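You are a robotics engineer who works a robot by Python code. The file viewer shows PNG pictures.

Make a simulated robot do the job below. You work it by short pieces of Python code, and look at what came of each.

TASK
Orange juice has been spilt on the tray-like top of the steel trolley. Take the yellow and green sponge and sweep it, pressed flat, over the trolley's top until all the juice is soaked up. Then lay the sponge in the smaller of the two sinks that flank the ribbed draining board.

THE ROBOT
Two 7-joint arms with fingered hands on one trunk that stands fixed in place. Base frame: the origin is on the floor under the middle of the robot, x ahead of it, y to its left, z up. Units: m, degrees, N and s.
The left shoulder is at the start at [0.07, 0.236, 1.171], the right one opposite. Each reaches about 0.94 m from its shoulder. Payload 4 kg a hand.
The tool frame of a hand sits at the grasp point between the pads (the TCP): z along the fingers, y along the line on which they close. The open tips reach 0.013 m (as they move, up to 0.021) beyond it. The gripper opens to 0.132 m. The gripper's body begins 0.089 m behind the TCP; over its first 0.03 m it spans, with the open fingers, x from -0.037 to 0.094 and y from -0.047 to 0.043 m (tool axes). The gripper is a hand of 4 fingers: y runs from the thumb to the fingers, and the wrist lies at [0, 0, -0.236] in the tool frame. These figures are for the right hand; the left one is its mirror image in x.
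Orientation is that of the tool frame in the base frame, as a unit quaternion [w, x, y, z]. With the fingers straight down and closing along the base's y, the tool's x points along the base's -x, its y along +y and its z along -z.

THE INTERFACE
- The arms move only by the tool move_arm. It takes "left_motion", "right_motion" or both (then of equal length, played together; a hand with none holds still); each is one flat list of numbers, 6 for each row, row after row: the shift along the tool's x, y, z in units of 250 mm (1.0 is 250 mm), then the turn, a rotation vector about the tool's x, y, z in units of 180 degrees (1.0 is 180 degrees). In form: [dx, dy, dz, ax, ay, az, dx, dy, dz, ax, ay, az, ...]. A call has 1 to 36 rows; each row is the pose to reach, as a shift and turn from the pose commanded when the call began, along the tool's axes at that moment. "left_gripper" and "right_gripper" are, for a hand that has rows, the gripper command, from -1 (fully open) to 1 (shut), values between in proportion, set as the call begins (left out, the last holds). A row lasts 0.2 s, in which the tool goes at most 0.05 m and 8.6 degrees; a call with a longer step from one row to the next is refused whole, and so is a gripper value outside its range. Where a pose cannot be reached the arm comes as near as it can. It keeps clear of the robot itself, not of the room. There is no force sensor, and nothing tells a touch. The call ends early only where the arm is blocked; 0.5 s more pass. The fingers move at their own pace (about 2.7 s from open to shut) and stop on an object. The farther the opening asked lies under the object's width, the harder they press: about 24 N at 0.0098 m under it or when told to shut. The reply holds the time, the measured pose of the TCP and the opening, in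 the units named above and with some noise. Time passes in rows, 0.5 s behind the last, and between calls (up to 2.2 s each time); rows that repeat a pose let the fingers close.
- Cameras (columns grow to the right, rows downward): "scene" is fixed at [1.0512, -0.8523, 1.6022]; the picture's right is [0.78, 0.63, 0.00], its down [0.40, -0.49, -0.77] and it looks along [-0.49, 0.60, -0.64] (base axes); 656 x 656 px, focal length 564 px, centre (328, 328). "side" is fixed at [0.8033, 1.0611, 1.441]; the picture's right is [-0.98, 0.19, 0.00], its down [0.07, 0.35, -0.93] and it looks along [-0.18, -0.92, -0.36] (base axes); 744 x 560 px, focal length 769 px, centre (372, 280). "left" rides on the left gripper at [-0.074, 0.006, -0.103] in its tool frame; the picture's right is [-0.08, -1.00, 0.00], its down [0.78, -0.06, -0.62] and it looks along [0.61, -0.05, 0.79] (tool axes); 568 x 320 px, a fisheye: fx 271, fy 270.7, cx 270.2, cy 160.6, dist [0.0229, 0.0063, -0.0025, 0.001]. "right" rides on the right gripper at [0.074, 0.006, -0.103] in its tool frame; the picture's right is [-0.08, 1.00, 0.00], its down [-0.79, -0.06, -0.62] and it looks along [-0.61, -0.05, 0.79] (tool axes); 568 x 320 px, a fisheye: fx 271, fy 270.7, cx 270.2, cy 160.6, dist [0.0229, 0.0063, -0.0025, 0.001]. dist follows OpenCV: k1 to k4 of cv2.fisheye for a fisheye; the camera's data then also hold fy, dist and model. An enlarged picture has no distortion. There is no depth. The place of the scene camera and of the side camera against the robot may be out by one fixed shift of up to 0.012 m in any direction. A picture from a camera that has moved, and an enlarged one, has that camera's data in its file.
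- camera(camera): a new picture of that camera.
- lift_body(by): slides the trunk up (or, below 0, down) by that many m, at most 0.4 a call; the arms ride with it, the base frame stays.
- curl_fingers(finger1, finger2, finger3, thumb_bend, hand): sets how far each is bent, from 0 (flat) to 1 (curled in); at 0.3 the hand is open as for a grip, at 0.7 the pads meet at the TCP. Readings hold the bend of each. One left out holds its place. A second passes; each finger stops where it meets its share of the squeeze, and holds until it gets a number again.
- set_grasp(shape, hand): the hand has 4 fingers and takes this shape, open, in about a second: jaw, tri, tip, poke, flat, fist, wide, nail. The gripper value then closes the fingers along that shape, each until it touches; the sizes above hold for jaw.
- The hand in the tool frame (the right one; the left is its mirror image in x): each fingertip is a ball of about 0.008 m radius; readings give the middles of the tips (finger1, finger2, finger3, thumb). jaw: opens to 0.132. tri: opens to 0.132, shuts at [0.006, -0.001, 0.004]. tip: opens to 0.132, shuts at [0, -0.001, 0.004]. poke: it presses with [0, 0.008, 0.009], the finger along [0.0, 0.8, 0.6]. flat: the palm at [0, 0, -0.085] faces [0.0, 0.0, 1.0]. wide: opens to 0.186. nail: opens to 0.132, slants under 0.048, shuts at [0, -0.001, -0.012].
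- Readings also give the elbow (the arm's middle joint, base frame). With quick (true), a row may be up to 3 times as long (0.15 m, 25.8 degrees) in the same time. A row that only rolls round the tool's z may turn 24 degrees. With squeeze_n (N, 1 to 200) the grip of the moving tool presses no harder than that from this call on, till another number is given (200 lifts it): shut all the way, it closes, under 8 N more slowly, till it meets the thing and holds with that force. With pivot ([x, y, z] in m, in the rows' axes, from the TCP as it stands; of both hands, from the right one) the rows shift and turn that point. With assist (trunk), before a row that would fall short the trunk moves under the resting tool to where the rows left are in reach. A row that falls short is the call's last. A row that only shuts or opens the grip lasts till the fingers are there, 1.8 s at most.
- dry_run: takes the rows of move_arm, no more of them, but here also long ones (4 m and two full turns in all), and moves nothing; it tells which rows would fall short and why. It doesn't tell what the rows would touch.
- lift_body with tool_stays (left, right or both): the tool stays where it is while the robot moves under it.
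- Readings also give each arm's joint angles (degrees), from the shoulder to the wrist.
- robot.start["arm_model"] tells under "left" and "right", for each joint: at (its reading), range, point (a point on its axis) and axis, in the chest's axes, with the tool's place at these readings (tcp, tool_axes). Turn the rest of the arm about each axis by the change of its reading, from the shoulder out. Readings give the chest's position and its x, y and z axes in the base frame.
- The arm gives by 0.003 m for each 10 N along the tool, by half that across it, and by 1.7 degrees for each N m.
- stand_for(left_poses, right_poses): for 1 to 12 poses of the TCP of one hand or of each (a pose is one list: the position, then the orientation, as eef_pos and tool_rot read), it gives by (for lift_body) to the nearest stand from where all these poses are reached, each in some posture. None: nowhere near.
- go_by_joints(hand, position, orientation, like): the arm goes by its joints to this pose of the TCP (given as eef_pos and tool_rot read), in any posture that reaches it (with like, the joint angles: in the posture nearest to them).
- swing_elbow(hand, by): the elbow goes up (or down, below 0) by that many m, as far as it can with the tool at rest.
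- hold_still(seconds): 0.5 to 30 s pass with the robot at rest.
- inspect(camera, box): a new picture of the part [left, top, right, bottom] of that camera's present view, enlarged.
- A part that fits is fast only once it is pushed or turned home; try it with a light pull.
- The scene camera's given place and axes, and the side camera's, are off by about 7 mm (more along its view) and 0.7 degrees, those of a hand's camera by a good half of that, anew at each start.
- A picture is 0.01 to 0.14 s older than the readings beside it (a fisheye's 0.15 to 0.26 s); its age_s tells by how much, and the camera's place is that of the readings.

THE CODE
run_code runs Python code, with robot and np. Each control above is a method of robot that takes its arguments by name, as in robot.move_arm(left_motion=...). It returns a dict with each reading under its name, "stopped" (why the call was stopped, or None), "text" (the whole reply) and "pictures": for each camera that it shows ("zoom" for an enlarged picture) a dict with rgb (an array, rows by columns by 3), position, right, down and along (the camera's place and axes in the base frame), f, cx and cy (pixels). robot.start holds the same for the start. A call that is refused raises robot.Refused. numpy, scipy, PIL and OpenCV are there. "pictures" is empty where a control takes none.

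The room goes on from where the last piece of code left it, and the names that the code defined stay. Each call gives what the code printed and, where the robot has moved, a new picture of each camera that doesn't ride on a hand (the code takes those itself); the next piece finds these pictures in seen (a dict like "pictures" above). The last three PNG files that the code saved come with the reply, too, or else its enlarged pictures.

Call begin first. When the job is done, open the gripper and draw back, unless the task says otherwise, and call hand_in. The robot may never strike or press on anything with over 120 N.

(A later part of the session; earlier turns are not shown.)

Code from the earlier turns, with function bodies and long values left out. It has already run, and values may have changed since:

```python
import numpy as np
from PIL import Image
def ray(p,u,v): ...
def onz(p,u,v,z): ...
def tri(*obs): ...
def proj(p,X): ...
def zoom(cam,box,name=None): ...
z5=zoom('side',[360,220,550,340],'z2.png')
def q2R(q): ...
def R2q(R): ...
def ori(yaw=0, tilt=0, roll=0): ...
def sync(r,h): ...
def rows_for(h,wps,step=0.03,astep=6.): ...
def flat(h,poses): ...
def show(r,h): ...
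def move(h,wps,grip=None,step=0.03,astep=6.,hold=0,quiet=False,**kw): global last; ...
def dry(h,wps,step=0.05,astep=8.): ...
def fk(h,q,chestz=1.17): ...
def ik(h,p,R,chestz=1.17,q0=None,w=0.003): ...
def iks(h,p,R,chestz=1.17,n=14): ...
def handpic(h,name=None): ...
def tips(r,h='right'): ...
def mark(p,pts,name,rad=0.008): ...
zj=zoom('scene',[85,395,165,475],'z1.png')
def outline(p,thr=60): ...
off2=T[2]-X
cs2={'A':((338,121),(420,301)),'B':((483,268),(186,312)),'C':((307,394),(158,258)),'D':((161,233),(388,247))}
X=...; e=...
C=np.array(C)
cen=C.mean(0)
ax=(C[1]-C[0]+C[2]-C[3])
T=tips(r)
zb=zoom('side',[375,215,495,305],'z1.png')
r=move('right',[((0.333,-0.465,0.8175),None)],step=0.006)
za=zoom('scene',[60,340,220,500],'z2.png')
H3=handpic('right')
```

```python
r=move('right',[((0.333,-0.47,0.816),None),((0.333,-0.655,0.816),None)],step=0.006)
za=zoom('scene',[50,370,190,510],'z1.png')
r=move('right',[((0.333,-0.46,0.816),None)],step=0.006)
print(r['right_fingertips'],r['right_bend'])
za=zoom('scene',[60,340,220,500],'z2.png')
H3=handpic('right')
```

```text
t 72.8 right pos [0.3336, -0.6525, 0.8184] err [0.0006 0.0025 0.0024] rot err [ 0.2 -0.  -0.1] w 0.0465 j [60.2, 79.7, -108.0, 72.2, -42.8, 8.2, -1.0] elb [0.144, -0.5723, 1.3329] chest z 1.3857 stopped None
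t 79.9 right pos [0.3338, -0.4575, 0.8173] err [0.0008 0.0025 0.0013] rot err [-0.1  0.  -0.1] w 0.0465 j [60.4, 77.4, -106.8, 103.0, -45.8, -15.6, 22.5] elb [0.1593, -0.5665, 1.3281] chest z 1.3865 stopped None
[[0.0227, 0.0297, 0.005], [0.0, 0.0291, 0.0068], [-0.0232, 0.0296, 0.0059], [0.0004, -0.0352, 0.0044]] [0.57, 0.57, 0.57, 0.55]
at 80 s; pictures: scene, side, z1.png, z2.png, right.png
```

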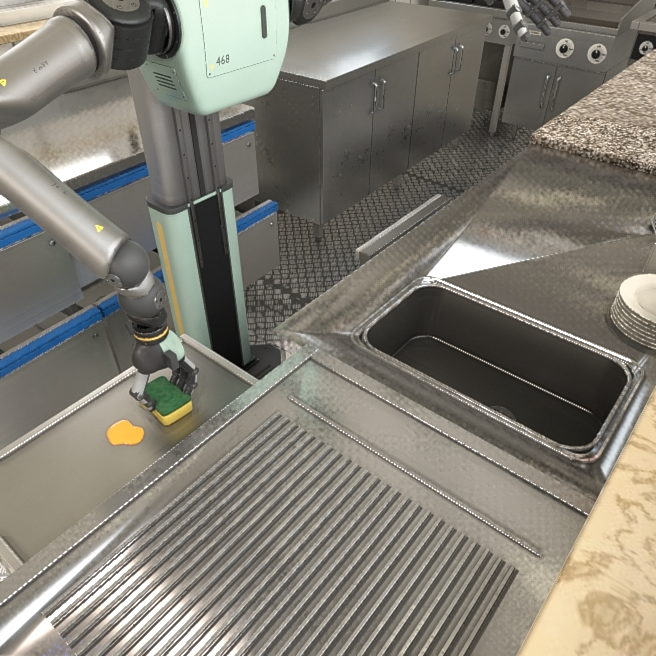

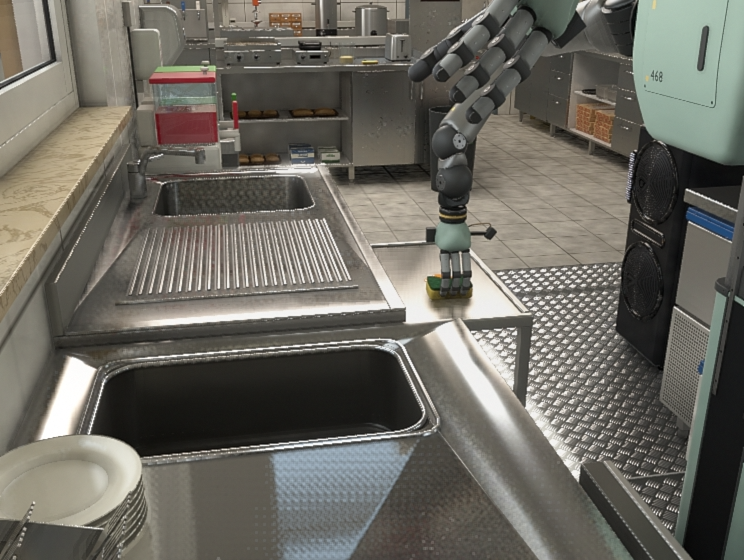

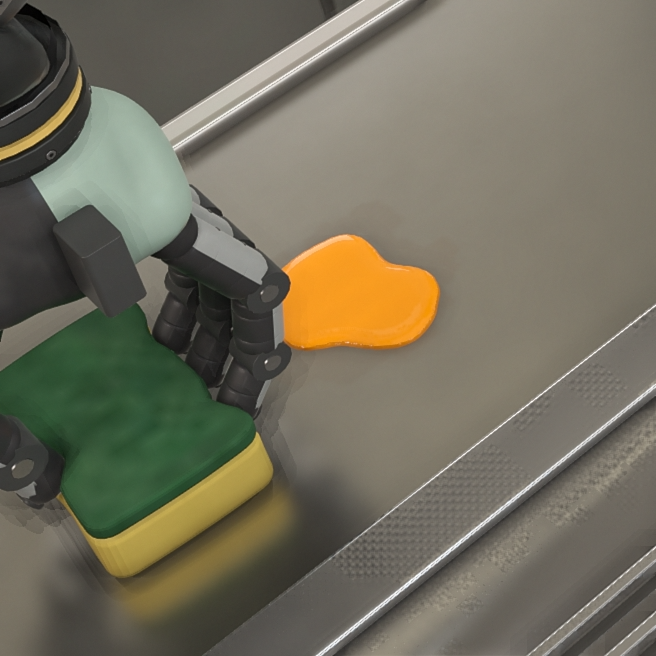

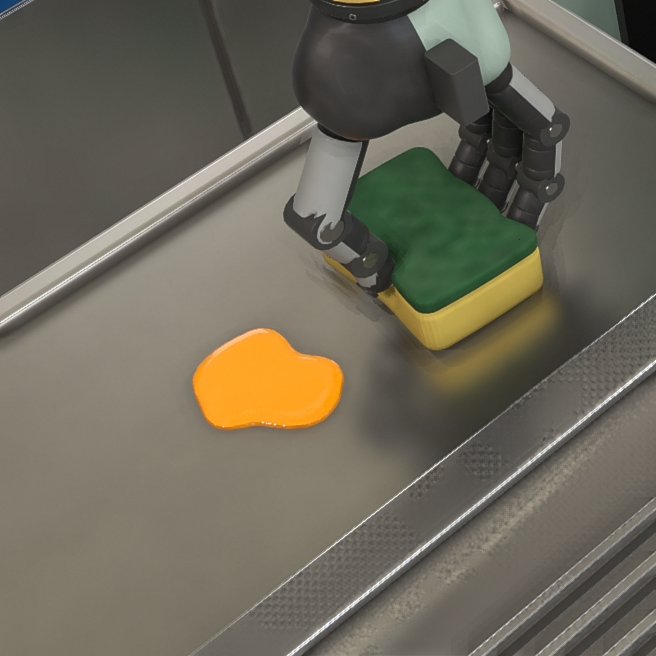

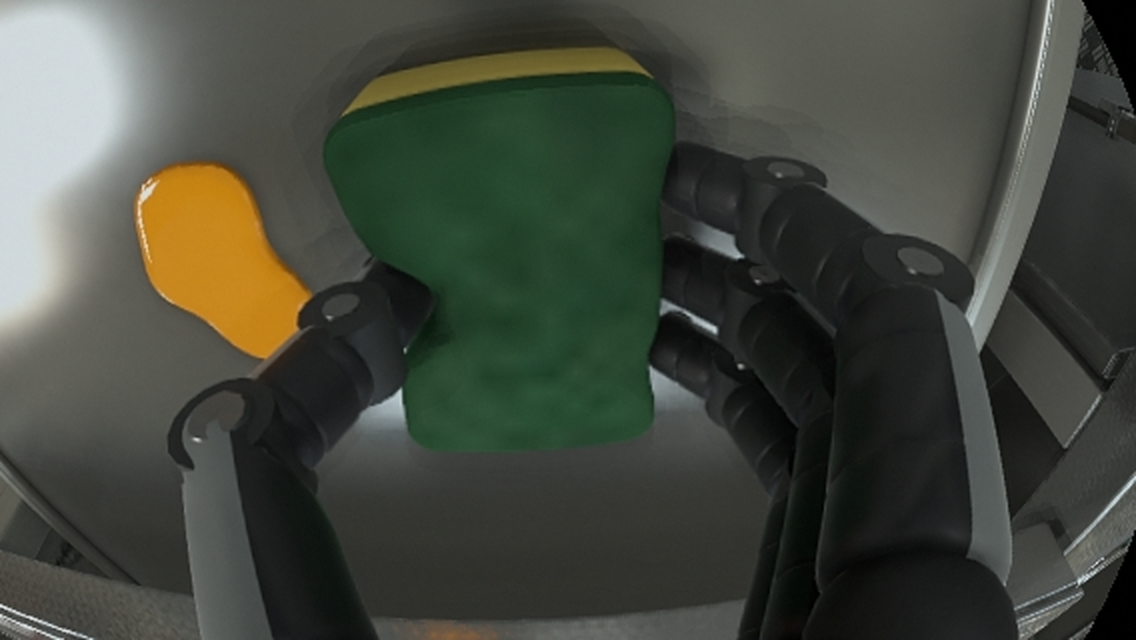

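```python
zj2=zoom('scene',[85,395,165,475])
Image.fromarray(np.hstack([zj['rgb'],zj2['rgb']])).save('z1.png')
print(zj['rgb'][300:320,280:320].mean((0,1)),zj2['rgb'][300:320,280:320].mean((0,1)))
zb=zoom('side',[405,250,495,318],'z2.png')
zc=zoom('scene',[125,360,215,450],'z3.png')
r=robot.hold_still(seconds=0.5);show(r,'right');print(r['text'])
```

```text
[254.7475 164.6175  36.6025] [254.75125 166.15375  38.29   ]
t 80.4 right pos [0.3338, -0.4575, 0.8173] err [0.0008 0.0025 0.0013] rot err [-0.1  0.  -0.1] w 0.0465 j [60.4, 77.4, -106.8, 103.0, -45.8, -15.6, 22.5] elb [0.1593, -0.5665, 1.3281] chest z 1.3865 stopped None
t: 80.4
left_eef_pos: [0.5974, 0.3628, 1.3618]
left_tool_rot: [0.423, -0.001, 0.906, 0.001]
left_grip_width: 0.1318
left_shape: jaw
left_bend: [0.3, 0.3, 0.3, 0.3]
left_fingertips: [[-0.0233, 0.0736, 0.0057], [-0.0003, 0.0742, 0.0052], [0.0222, 0.0743, 0.0048], [0.0001, -0.0761, 0.0036]]
left_joint angles: [155.8, 68.7, -130.8, 121.0, -64.4, -8.3, -131.6]
left_elbow: [0.1502, 0.5505, 1.5129]
right_eef_pos: [0.3338, -0.4575, 0.8173]
right_tool_rot: [0.0, 0.018, 1.0, -0.001]
right_grip_width: 0.0465
right_shape: jaw
right_bend: [0.57, 0.57, 0.57, 0.55]
right_fingertips: [[0.0227, 0.0297, 0.005], [0.0, 0.0291, 0.0068], [-0.0232, 0.0296, 0.0059], [0.0004, -0.0352, 0.0044]]
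right_joint angles: [60.4, 77.4, -106.8, 103.0, -45.8, -15.6, 22.5]
right_elbow: [0.1593, -0.5665, 1.3281]
trunk travel left (down, up): [-0.865, 0.075]
chest position: [0.003, 0.0006, 1.3865]
chest axes: [[1.0, 0.0, -0.0021], [0.0, 1.0, 0.0002], [0.0021, -0.0002, 1.0]]
at 80 s; pictures: scene, side, z1.png, z2.png, z3.png
```

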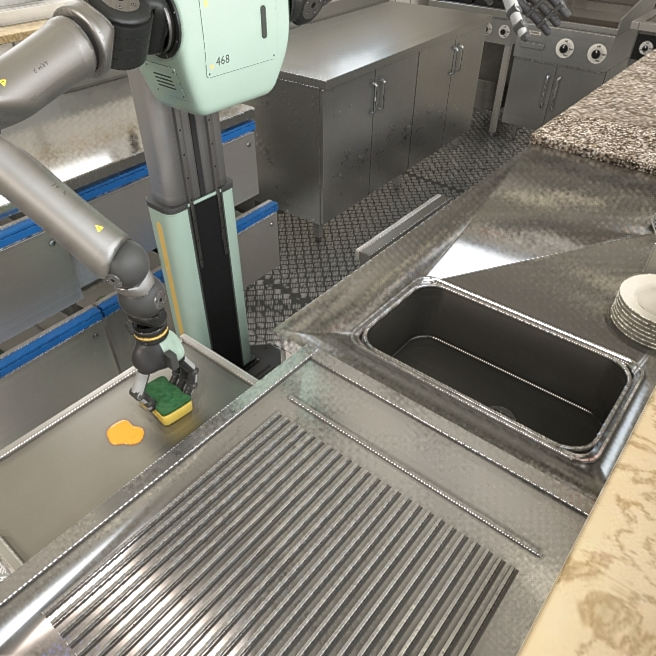

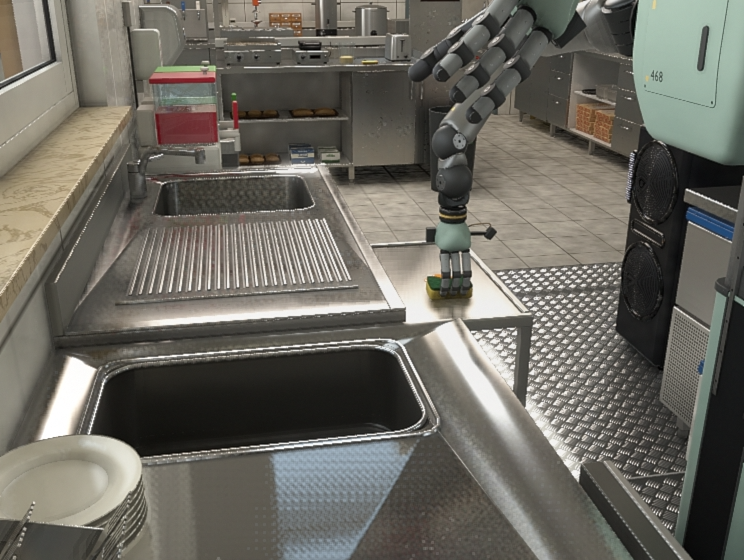

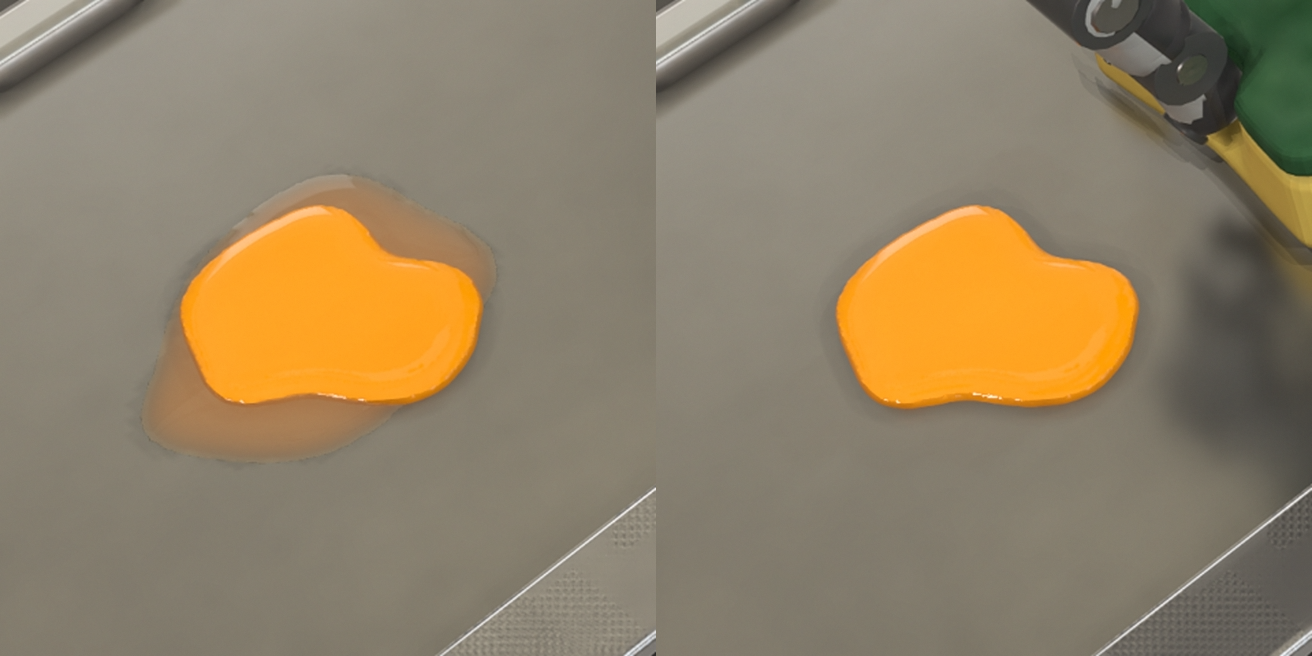

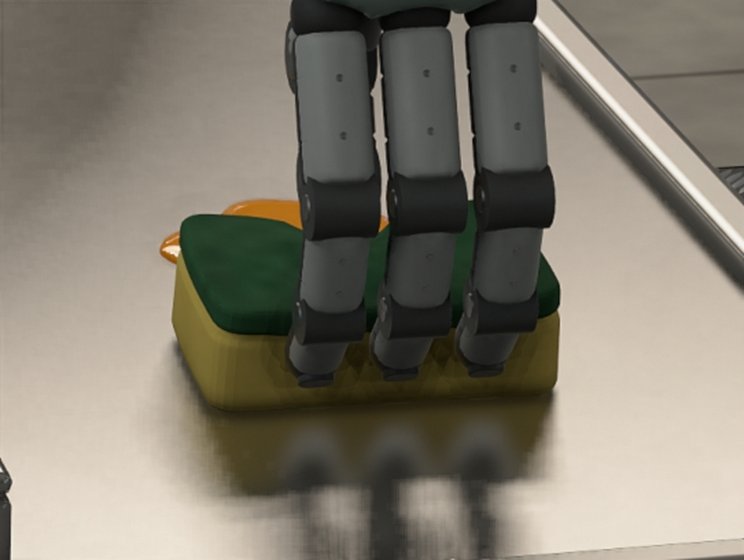

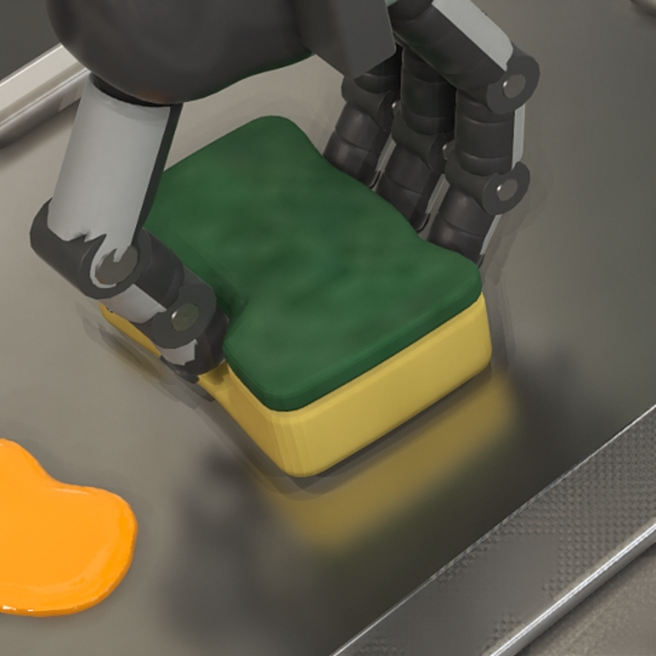

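```python
def area(z):
    a=z['rgb'].astype(int);m=((a[...,0]-a[...,2])>110)&((a[...,0]-a[...,1])>50);return int(m.sum()),a[m].mean(0).round(1) if m.any() else None
print(area(zj),area(zj2))
wp=[]
for i in range(2): wp+=[((0.333,-0.645,0.816),None),((0.333,-0.46,0.816),None)]
r=move('right',wp,step=0.021)
zj3=zoom('scene',[85,395,165,475],'z1.png');print(area(zj3))
H3=handpic('right')
```

```text
(45182, array([251.4, 162.3,  39.2])) (45488, array([251.5, 163. ,  38.9]))
t 88.0 right pos [0.3335, -0.4577, 0.8169] err [0.0005 0.0023 0.0009] rot err [-0.1 -0.1 -0.1] w 0.0469 j [61.2, 77.5, -107.5, 103.5, -45.9, -15.7, 22.8] elb [0.1562, -0.5698, 1.3266] chest z 1.3842 stopped None
(45480, array([251.5, 163. ,  38.8]))
at 88 s; pictures: scene, side, z1.png, right.png
```

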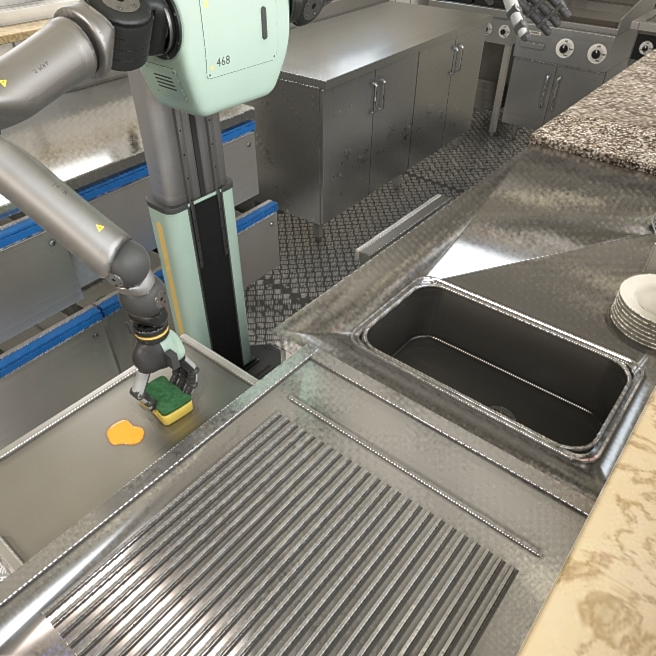

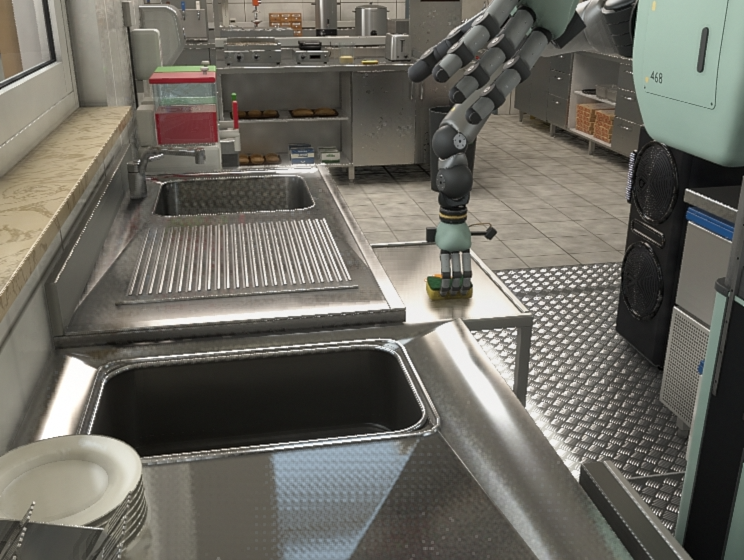

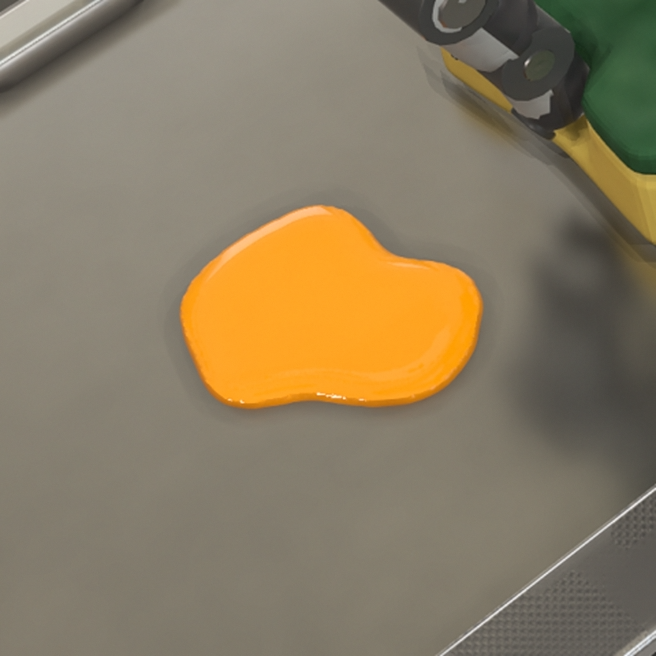

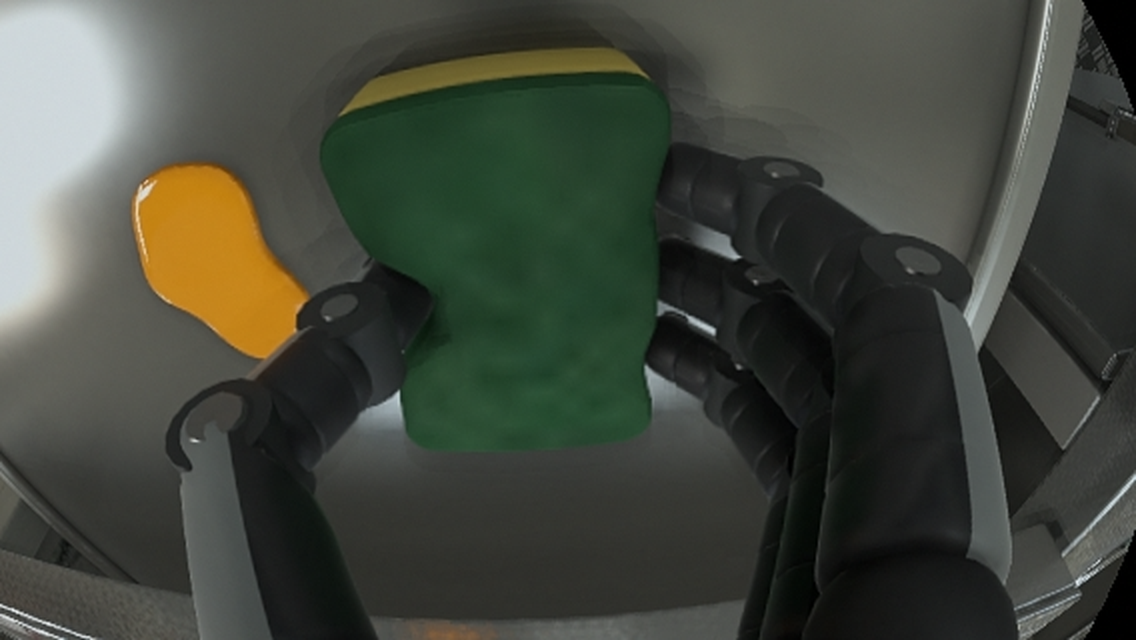

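```python
r=move('right',[((0.333,-0.46,0.821),None)])
r=move('right',[((0.333,-0.46,0.821),None)],grip=-0.25,hold=4)
r=move('right',[((0.334,-0.462,0.8245),None)],hold=1)
H3=handpic('right','z1.png')
r=move('right',[((0.334,-0.462,0.8245),None)],grip=0.52,squeeze_n=14,hold=8)
print(r['right_fingertips'],r['right_bend'])
zb=zoom('side',[405,250,495,318],'z2.png')
H3=handpic('right')
```

```text
t 88.7 right pos [0.333, -0.4567, 0.8219] err [0.     0.0033 0.0009] rot err [ 0.1 -0.  -0.1] w 0.0472 j [61.5, 77.9, -107.2, 103.9, -46.6, -15.6, 22.9] elb [0.1557, -0.571, 1.3286] chest z 1.3843 stopped None
t 90.4 right pos [0.3325, -0.4569, 0.8222] err [-0.0005  0.0031  0.0012] rot err [-0.1  0.  -0.1] w 0.0833 j [61.5, 78.0, -107.2, 104.0, -46.5, -15.6, 22.8] elb [0.1532, -0.5692, 1.3277] chest z 1.3843 stopped None
t 91.0 right pos [0.3335, -0.4598, 0.8239] err [-0.0005  0.0022 -0.0006] rot err [-0.1  0.  -0.1] w 0.0833 j [61.7, 78.4, -107.0, 104.1, -47.0, -15.3, 22.6] elb [0.1529, -0.568, 1.33] chest z 1.3843 stopped None
t 93.9 right pos [0.3336, -0.4591, 0.8244] err [-0.0004  0.0029 -0.0001] rot err [-0.1  0.  -0.1] w 0.0346 j [61.8, 78.4, -106.9, 104.2, -47.1, -15.3, 22.7] elb [0.1529, -0.568, 1.33] chest z 1.3843 stopped None
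[[0.0226, 0.022, 0.0062], [0.0002, 0.0227, 0.0047], [-0.023, 0.0213, 0.0062], [0.0001, -0.0317, 0.0039]] [0.61, 0.62, 0.62, 0.57]
at 94 s; pictures: scene, side, z1.png, z2.png, right.png
```

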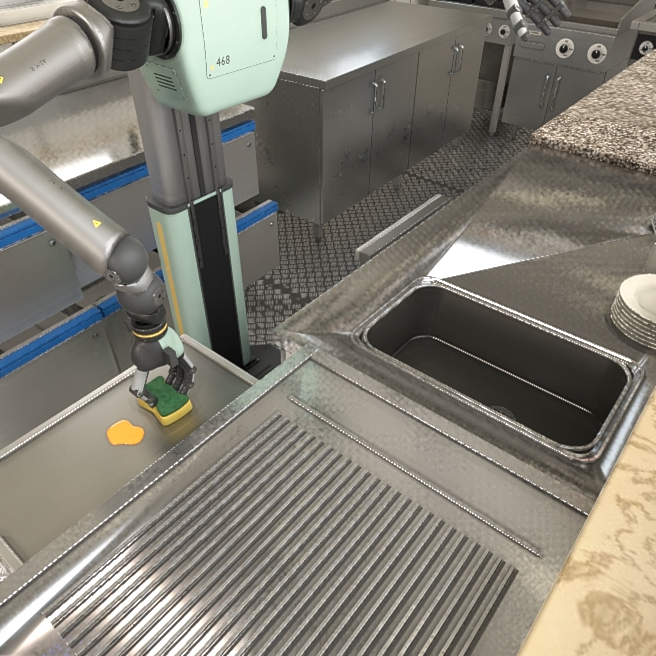

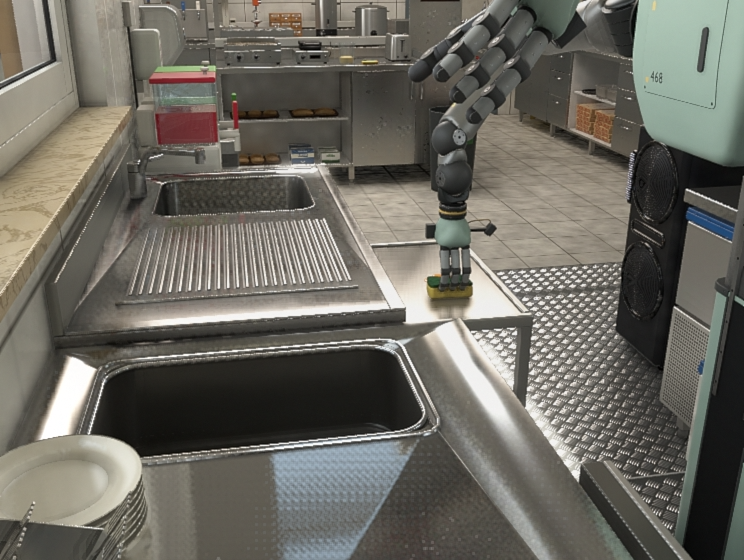

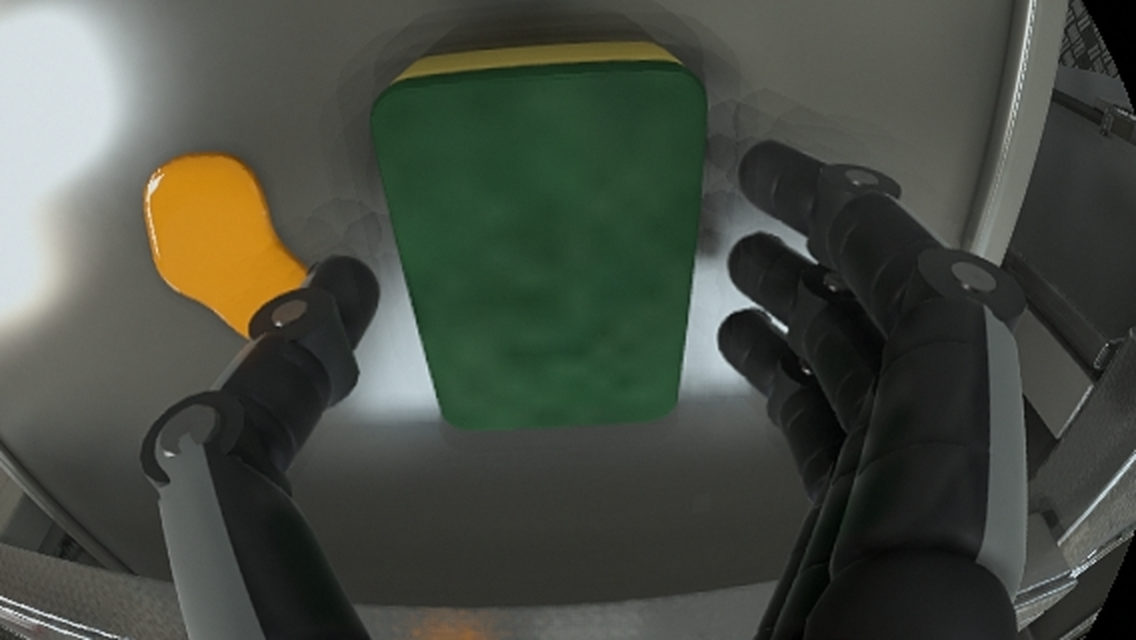

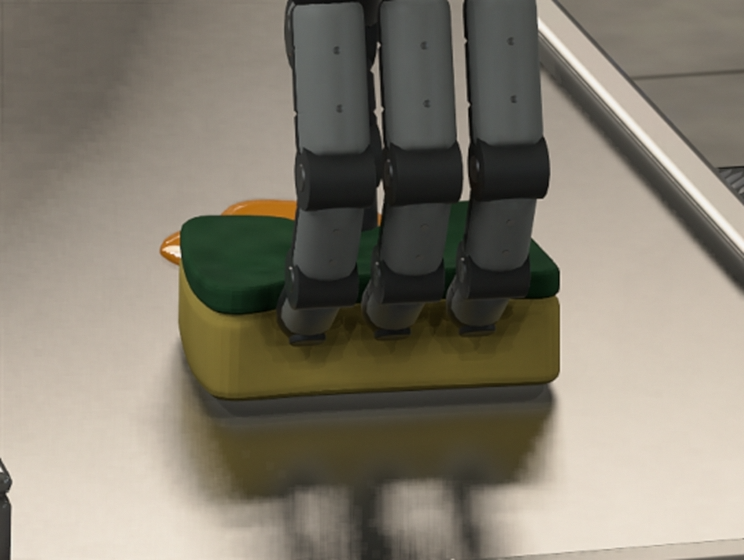

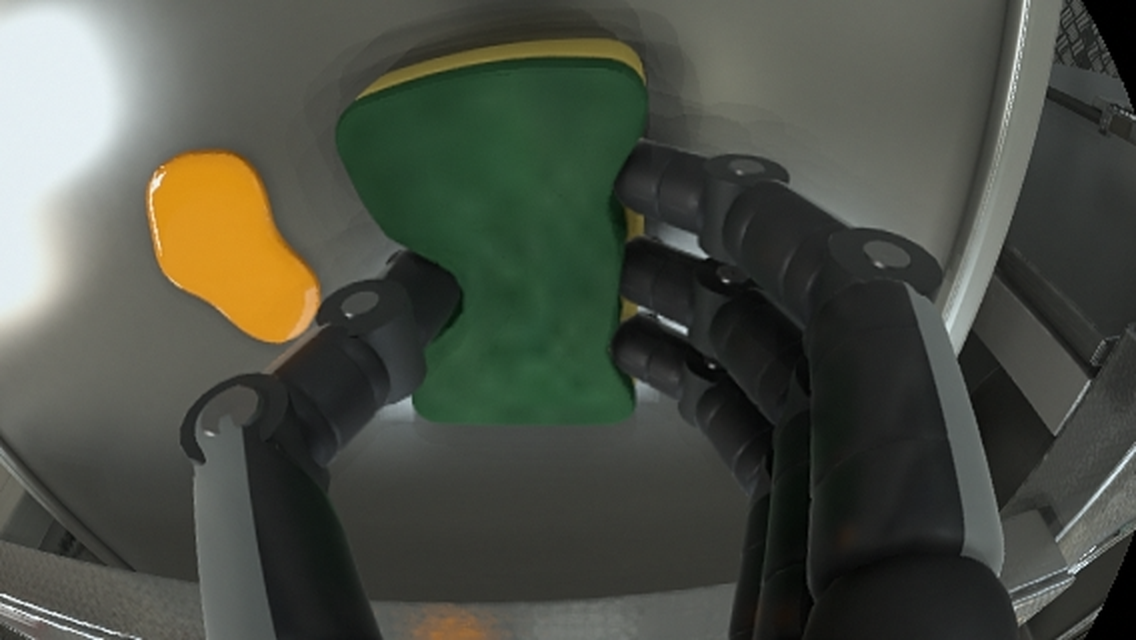

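```python
for z in (0.821,0.818,0.816,0.814):
    r=move('right',[((0.334,-0.462,z),None)],hold=1)
zb=zoom('side',[405,250,495,318],'z2.png')
r=move('right',[((0.334,-0.655,0.814),None)],step=0.008)
r=move('right',[((0.334,-0.46,0.814),None)],step=0.008)
print(r['right_fingertips'],r['right_bend'])
zj3=zoom('scene',[70,350,210,490],'z1.png');print(area(zj3))
H3=handpic('right')
```

```text
t 94.8 right pos [0.3345, -0.4593, 0.8224] err [0.0005 0.0027 0.0014] rot err [-0.  -0.1  0.1] w 0.0326 j [61.5, 78.2, -107.0, 103.7, -46.7, -15.2, 22.4] elb [0.1538, -0.5676, 1.3287] chest z 1.3844 stopped None
t 95.7 right pos [0.3343, -0.461, 0.8212] err [0.0003 0.001  0.0032] rot err [-0.  -0.2 -0.1] w 0.0322 j [61.3, 78.0, -107.0, 103.3, -46.3, -15.1, 22.3] elb [0.1532, -0.568, 1.3277] chest z 1.3854 stopped None
t 96.6 right pos [0.3335, -0.4595, 0.8196] err [-0.0005  0.0025  0.0036] rot err [-0.  -0.2 -0.1] w 0.032 j [61.1, 77.9, -107.1, 103.1, -46.1, -15.1, 22.2] elb [0.1537, -0.5702, 1.3269] chest z 1.3854 stopped None
t 97.4 right pos [0.3341, -0.4602, 0.8168] err [0.0001 0.0018 0.0028] rot err [-0.  -0.3 -0.1] w 0.0335 j [60.9, 77.6, -107.1, 102.8, -45.8, -15.0, 22.1] elb [0.1573, -0.5658, 1.3258] chest z 1.3854 stopped None
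t 102.8 right pos [0.3354, -0.6532, 0.8179] err [0.0014 0.0018 0.0039] rot err [ 0.1 -0.2 -0.1] w 0.0335 j [57.9, 79.5, -104.9, 71.5, -43.5, 8.2, -1.7] elb [0.145, -0.5704, 1.3318] chest z 1.3854 stopped None
t 108.3 right pos [0.3343, -0.4618, 0.8156] err [ 0.0003 -0.0018  0.0016] rot err [-0.5  0.  -0.2] w 0.034 j [58.3, 77.3, -104.2, 102.5, -46.4, -15.9, 22.1] elb [0.1537, -0.5683, 1.3235] chest z 1.3855 stopped None
[[0.0232, 0.0191, 0.0052], [0.0, 0.0191, 0.0051], [-0.0223, 0.0185, 0.0052], [-0.0005, -0.0326, 0.0029]] [0.63, 0.63, 0.63, 0.57]
(14748, array([251.2, 162.4,  39.1]))
at 108 s; pictures: scene, side, z2.png, z1.png, right.png
```

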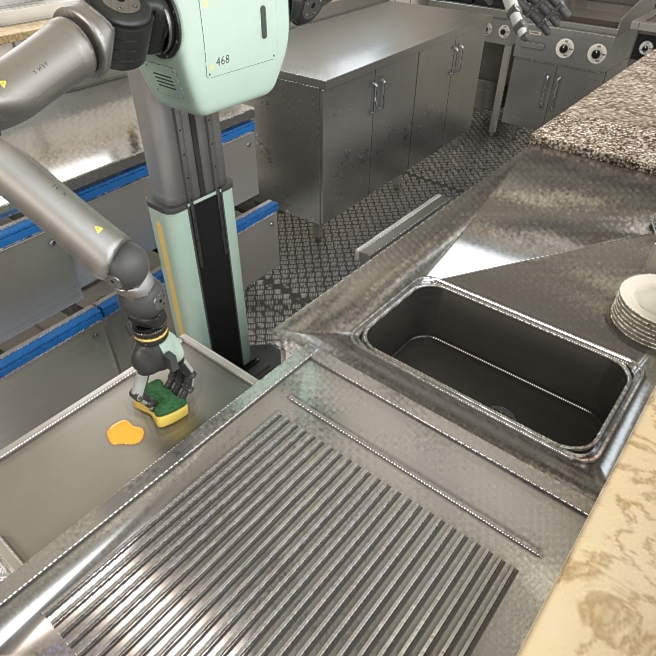

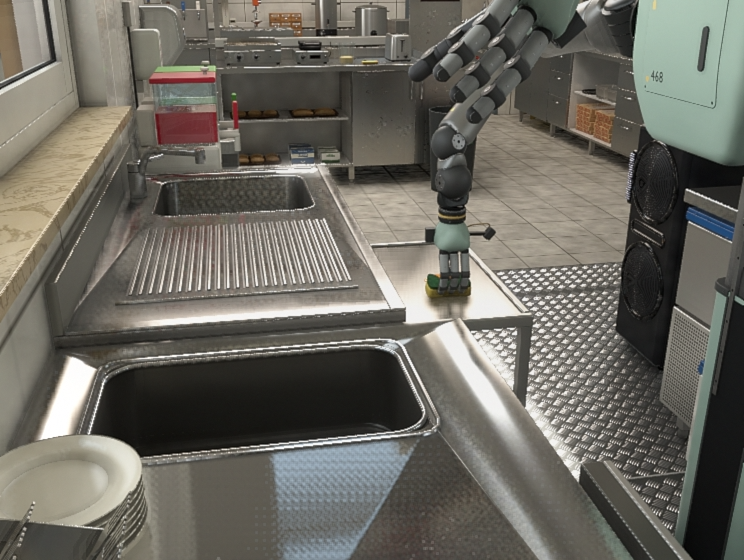

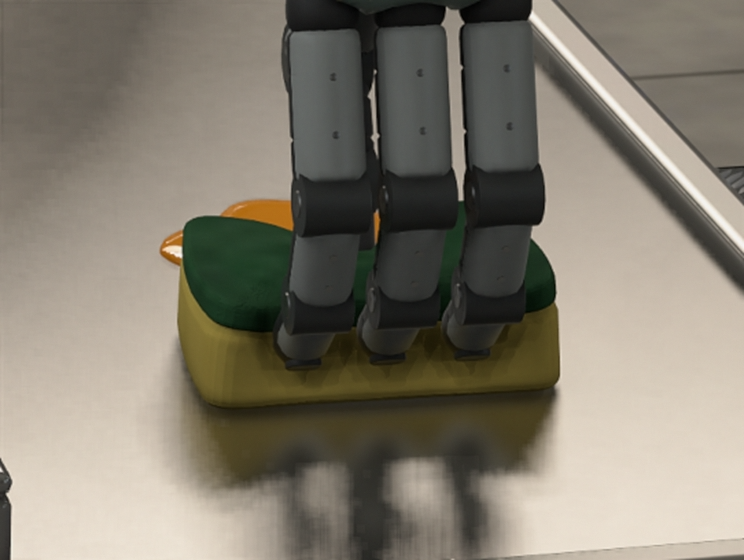

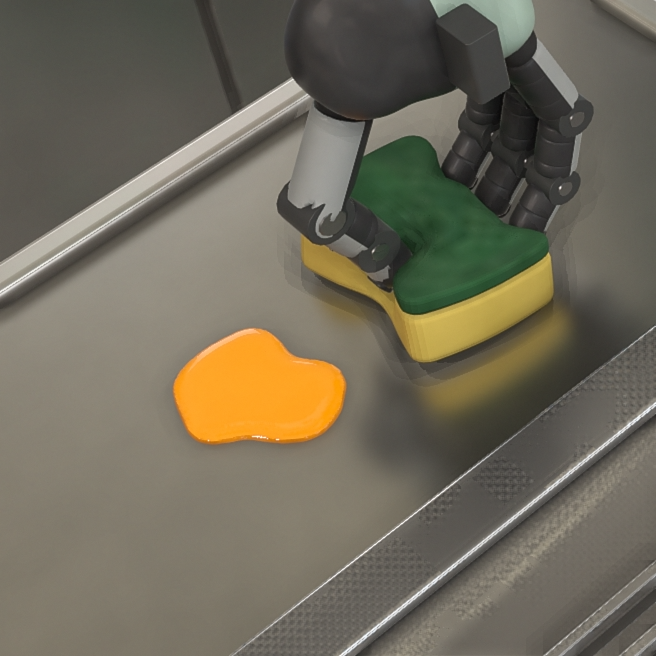

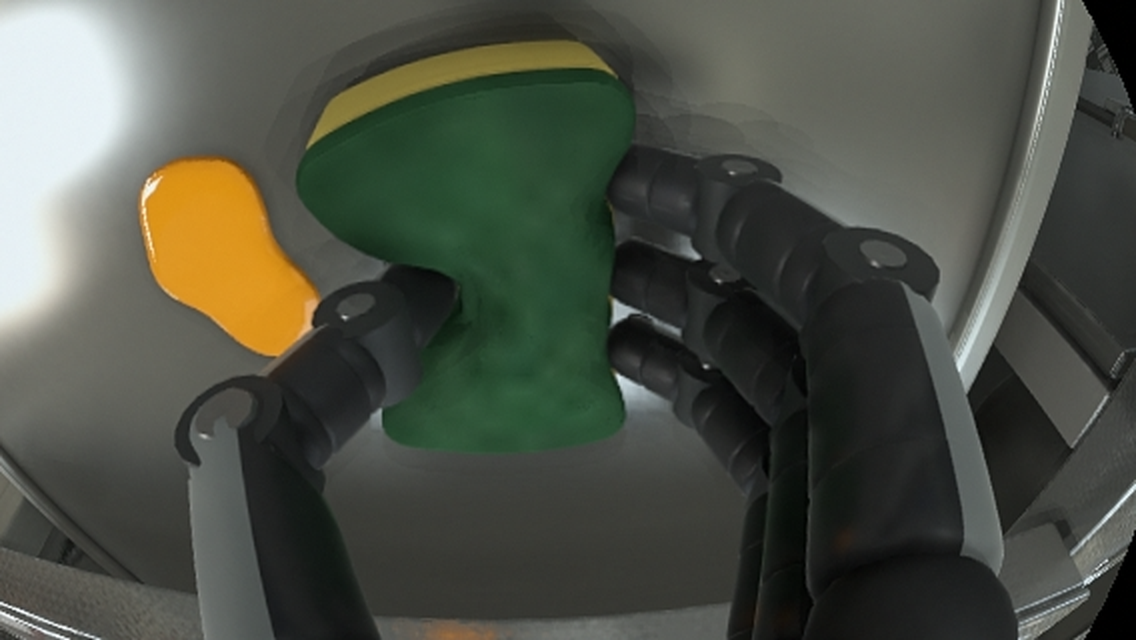

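```python
r=move('right',[((0.334,-0.545,0.814),None)],step=0.008)
wp=[]
for i in range(4): wp+=[((0.334,-0.565,0.814),None),((0.334,-0.535,0.814),None)]
r=move('right',wp,step=0.003)
zq=zoom('scene',[70,370,190,490],'z3.png')
r=move('right',[((0.334,-0.68,0.814),None)],step=0.008)
z5b=zoom('side',[360,220,550,340])
Image.fromarray(np.vstack([z5['rgb'][220:320,220:420],z5b['rgb'][220:320,220:420]])).resize((800,800),Image.LANCZOS).save('z2.png')
zj3=zoom('scene',[85,395,165,475],'z1.png');print(area(zj3))
```

```text
t 111.0 right pos [0.3352, -0.5438, 0.817] err [0.0012 0.0012 0.003 ] rot err [ 0.  -0.  -0.1] w 0.034 j [57.2, 80.9, -102.9, 91.9, -44.4, -6.1, 11.1] elb [0.1362, -0.5718, 1.3319] chest z 1.3862 stopped None
t 127.5 right pos [0.3358, -0.536, 0.8176] err [ 0.0018 -0.001   0.0036] rot err [-0.5  0.  -0.2] w 0.0336 j [57.6, 80.7, -103.4, 93.3, -44.7, -7.9, 12.4] elb [0.1382, -0.5721, 1.333] chest z 1.3863 stopped None
t 131.6 right pos [0.336, -0.6783, 0.8178] err [0.002  0.0017 0.0038] rot err [ 0.1 -0.  -0.1] w 0.0331 j [58.7, 77.9, -107.2, 65.3, -42.8, 12.2, -4.1] elb [0.151, -0.5686, 1.3254] chest z 1.3865 stopped None
(45355, array([244.6, 154.4,  35.6]))
at 132 s; pictures: scene, side, z3.png, z2.png, z1.png
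```

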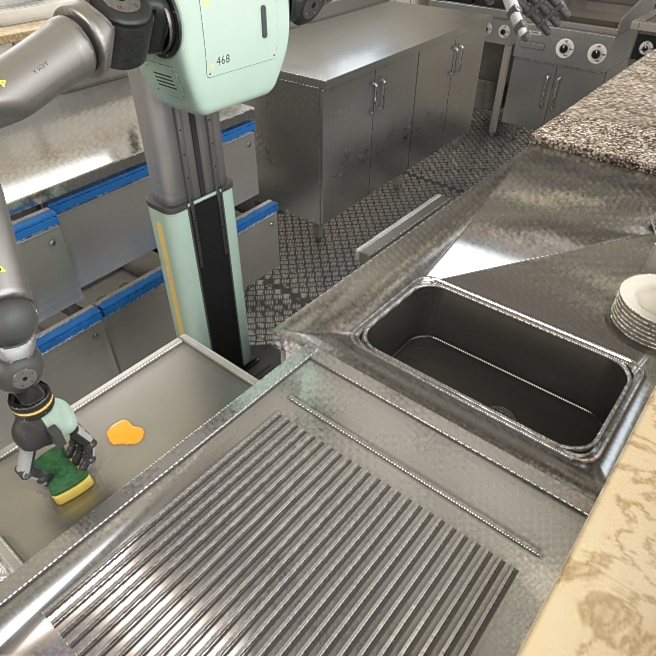

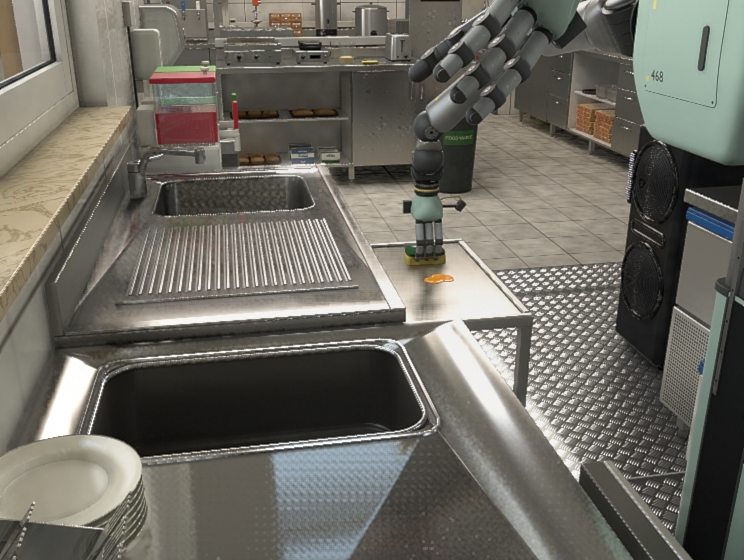

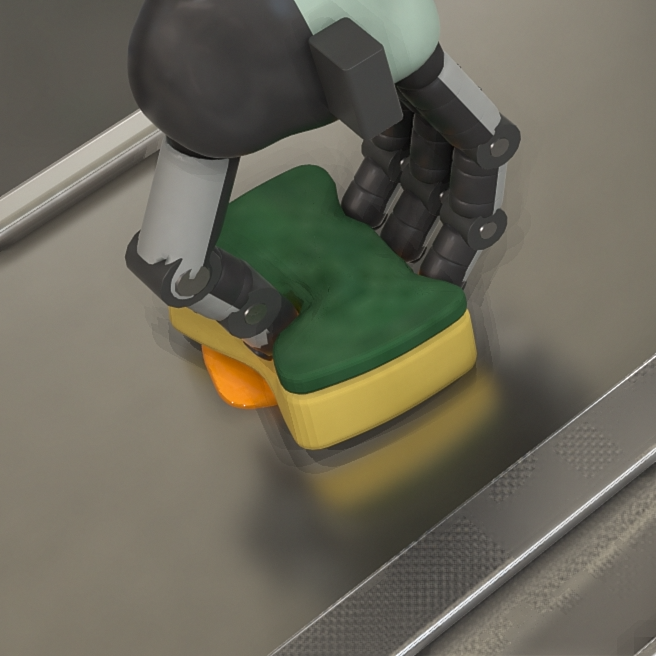

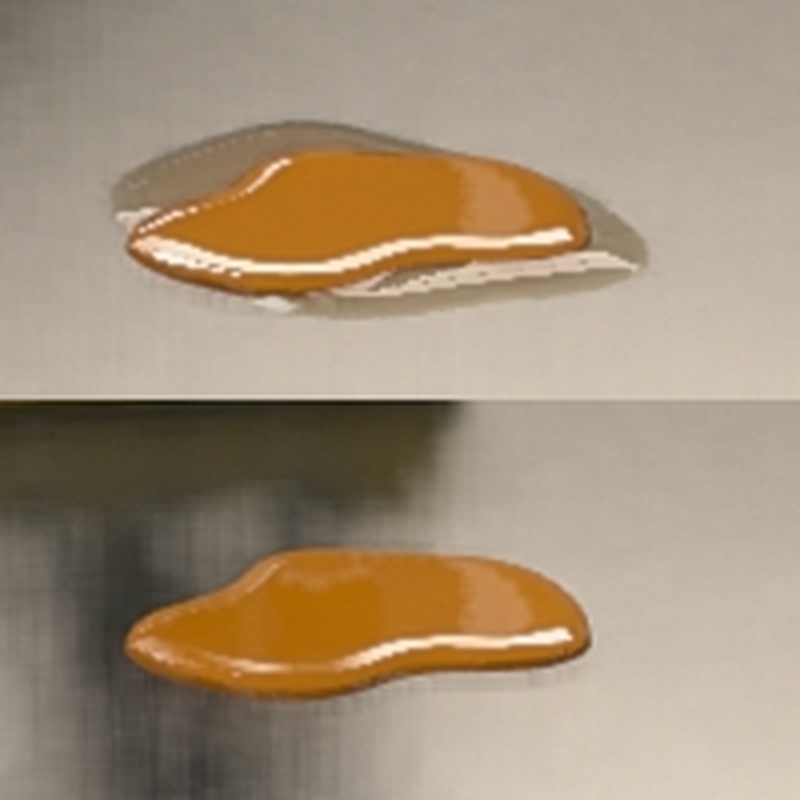

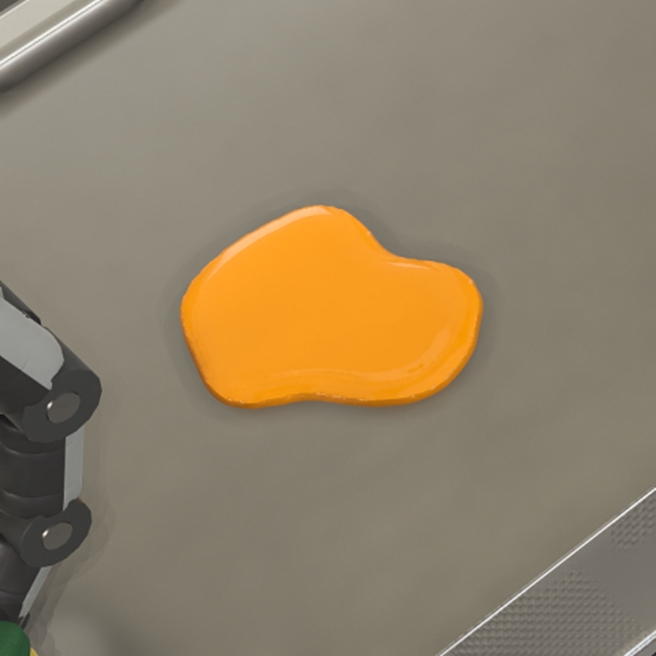

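```python
r=move('right',[((0.334,-0.578,0.814),None)],step=0.008)
r=move('right',[((0.334,-0.578,0.822),None)])
r=move('right',[((0.334,-0.578,0.822),None)],grip=-0.35,hold=4)
r=move('right',[((0.334,-0.578,0.86),None)],step=0.012)
zq=zoom('scene',[70,380,180,490],'z1.png')
r=robot.hold_still(seconds=8)
zb=zoom('side',[395,240,485,308],'z2.png')
H3=handpic('right')
```

```text
t 134.7 right pos [0.3354, -0.5793, 0.8174] err [ 0.0014 -0.0013  0.0034] rot err [-0.5 -0.2 -0.3] w 0.0329 j [57.7, 81.2, -103.9, 86.6, -43.8, -2.8, 7.4] elb [0.1357, -0.5729, 1.3374] chest z 1.3865 stopped None
t 135.4 right pos [0.3345, -0.5779, 0.8234] err [0.0005 0.0001 0.0014] rot err [-0.2  0.  -0.1] w 0.0336 j [58.1, 82.0, -103.4, 87.7, -44.8, -2.8, 7.3] elb [0.1338, -0.5746, 1.3396] chest z 1.3864 stopped None
t 137.3 right pos [0.3352, -0.5764, 0.8215] err [ 0.0012  0.0016 -0.0005] rot err [ 0.1 -0.  -0.2] w 0.0885 j [58.0, 81.9, -103.4, 87.5, -44.6, -2.6, 7.2] elb [0.1329, -0.576, 1.3377] chest z 1.3854 stopped None
t 138.5 right pos [0.3343, -0.5769, 0.8604] err [0.0003 0.0011 0.0004] rot err [ 0.1 -0.  -0.2] w 0.0885 j [60.9, 86.3, -100.4, 92.4, -50.5, -3.4, 7.2] elb [0.1132, -0.58, 1.3591] chest z 1.3853 stopped None
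at 147 s; pictures: scene, side, z1.png, z2.png, right.png
```

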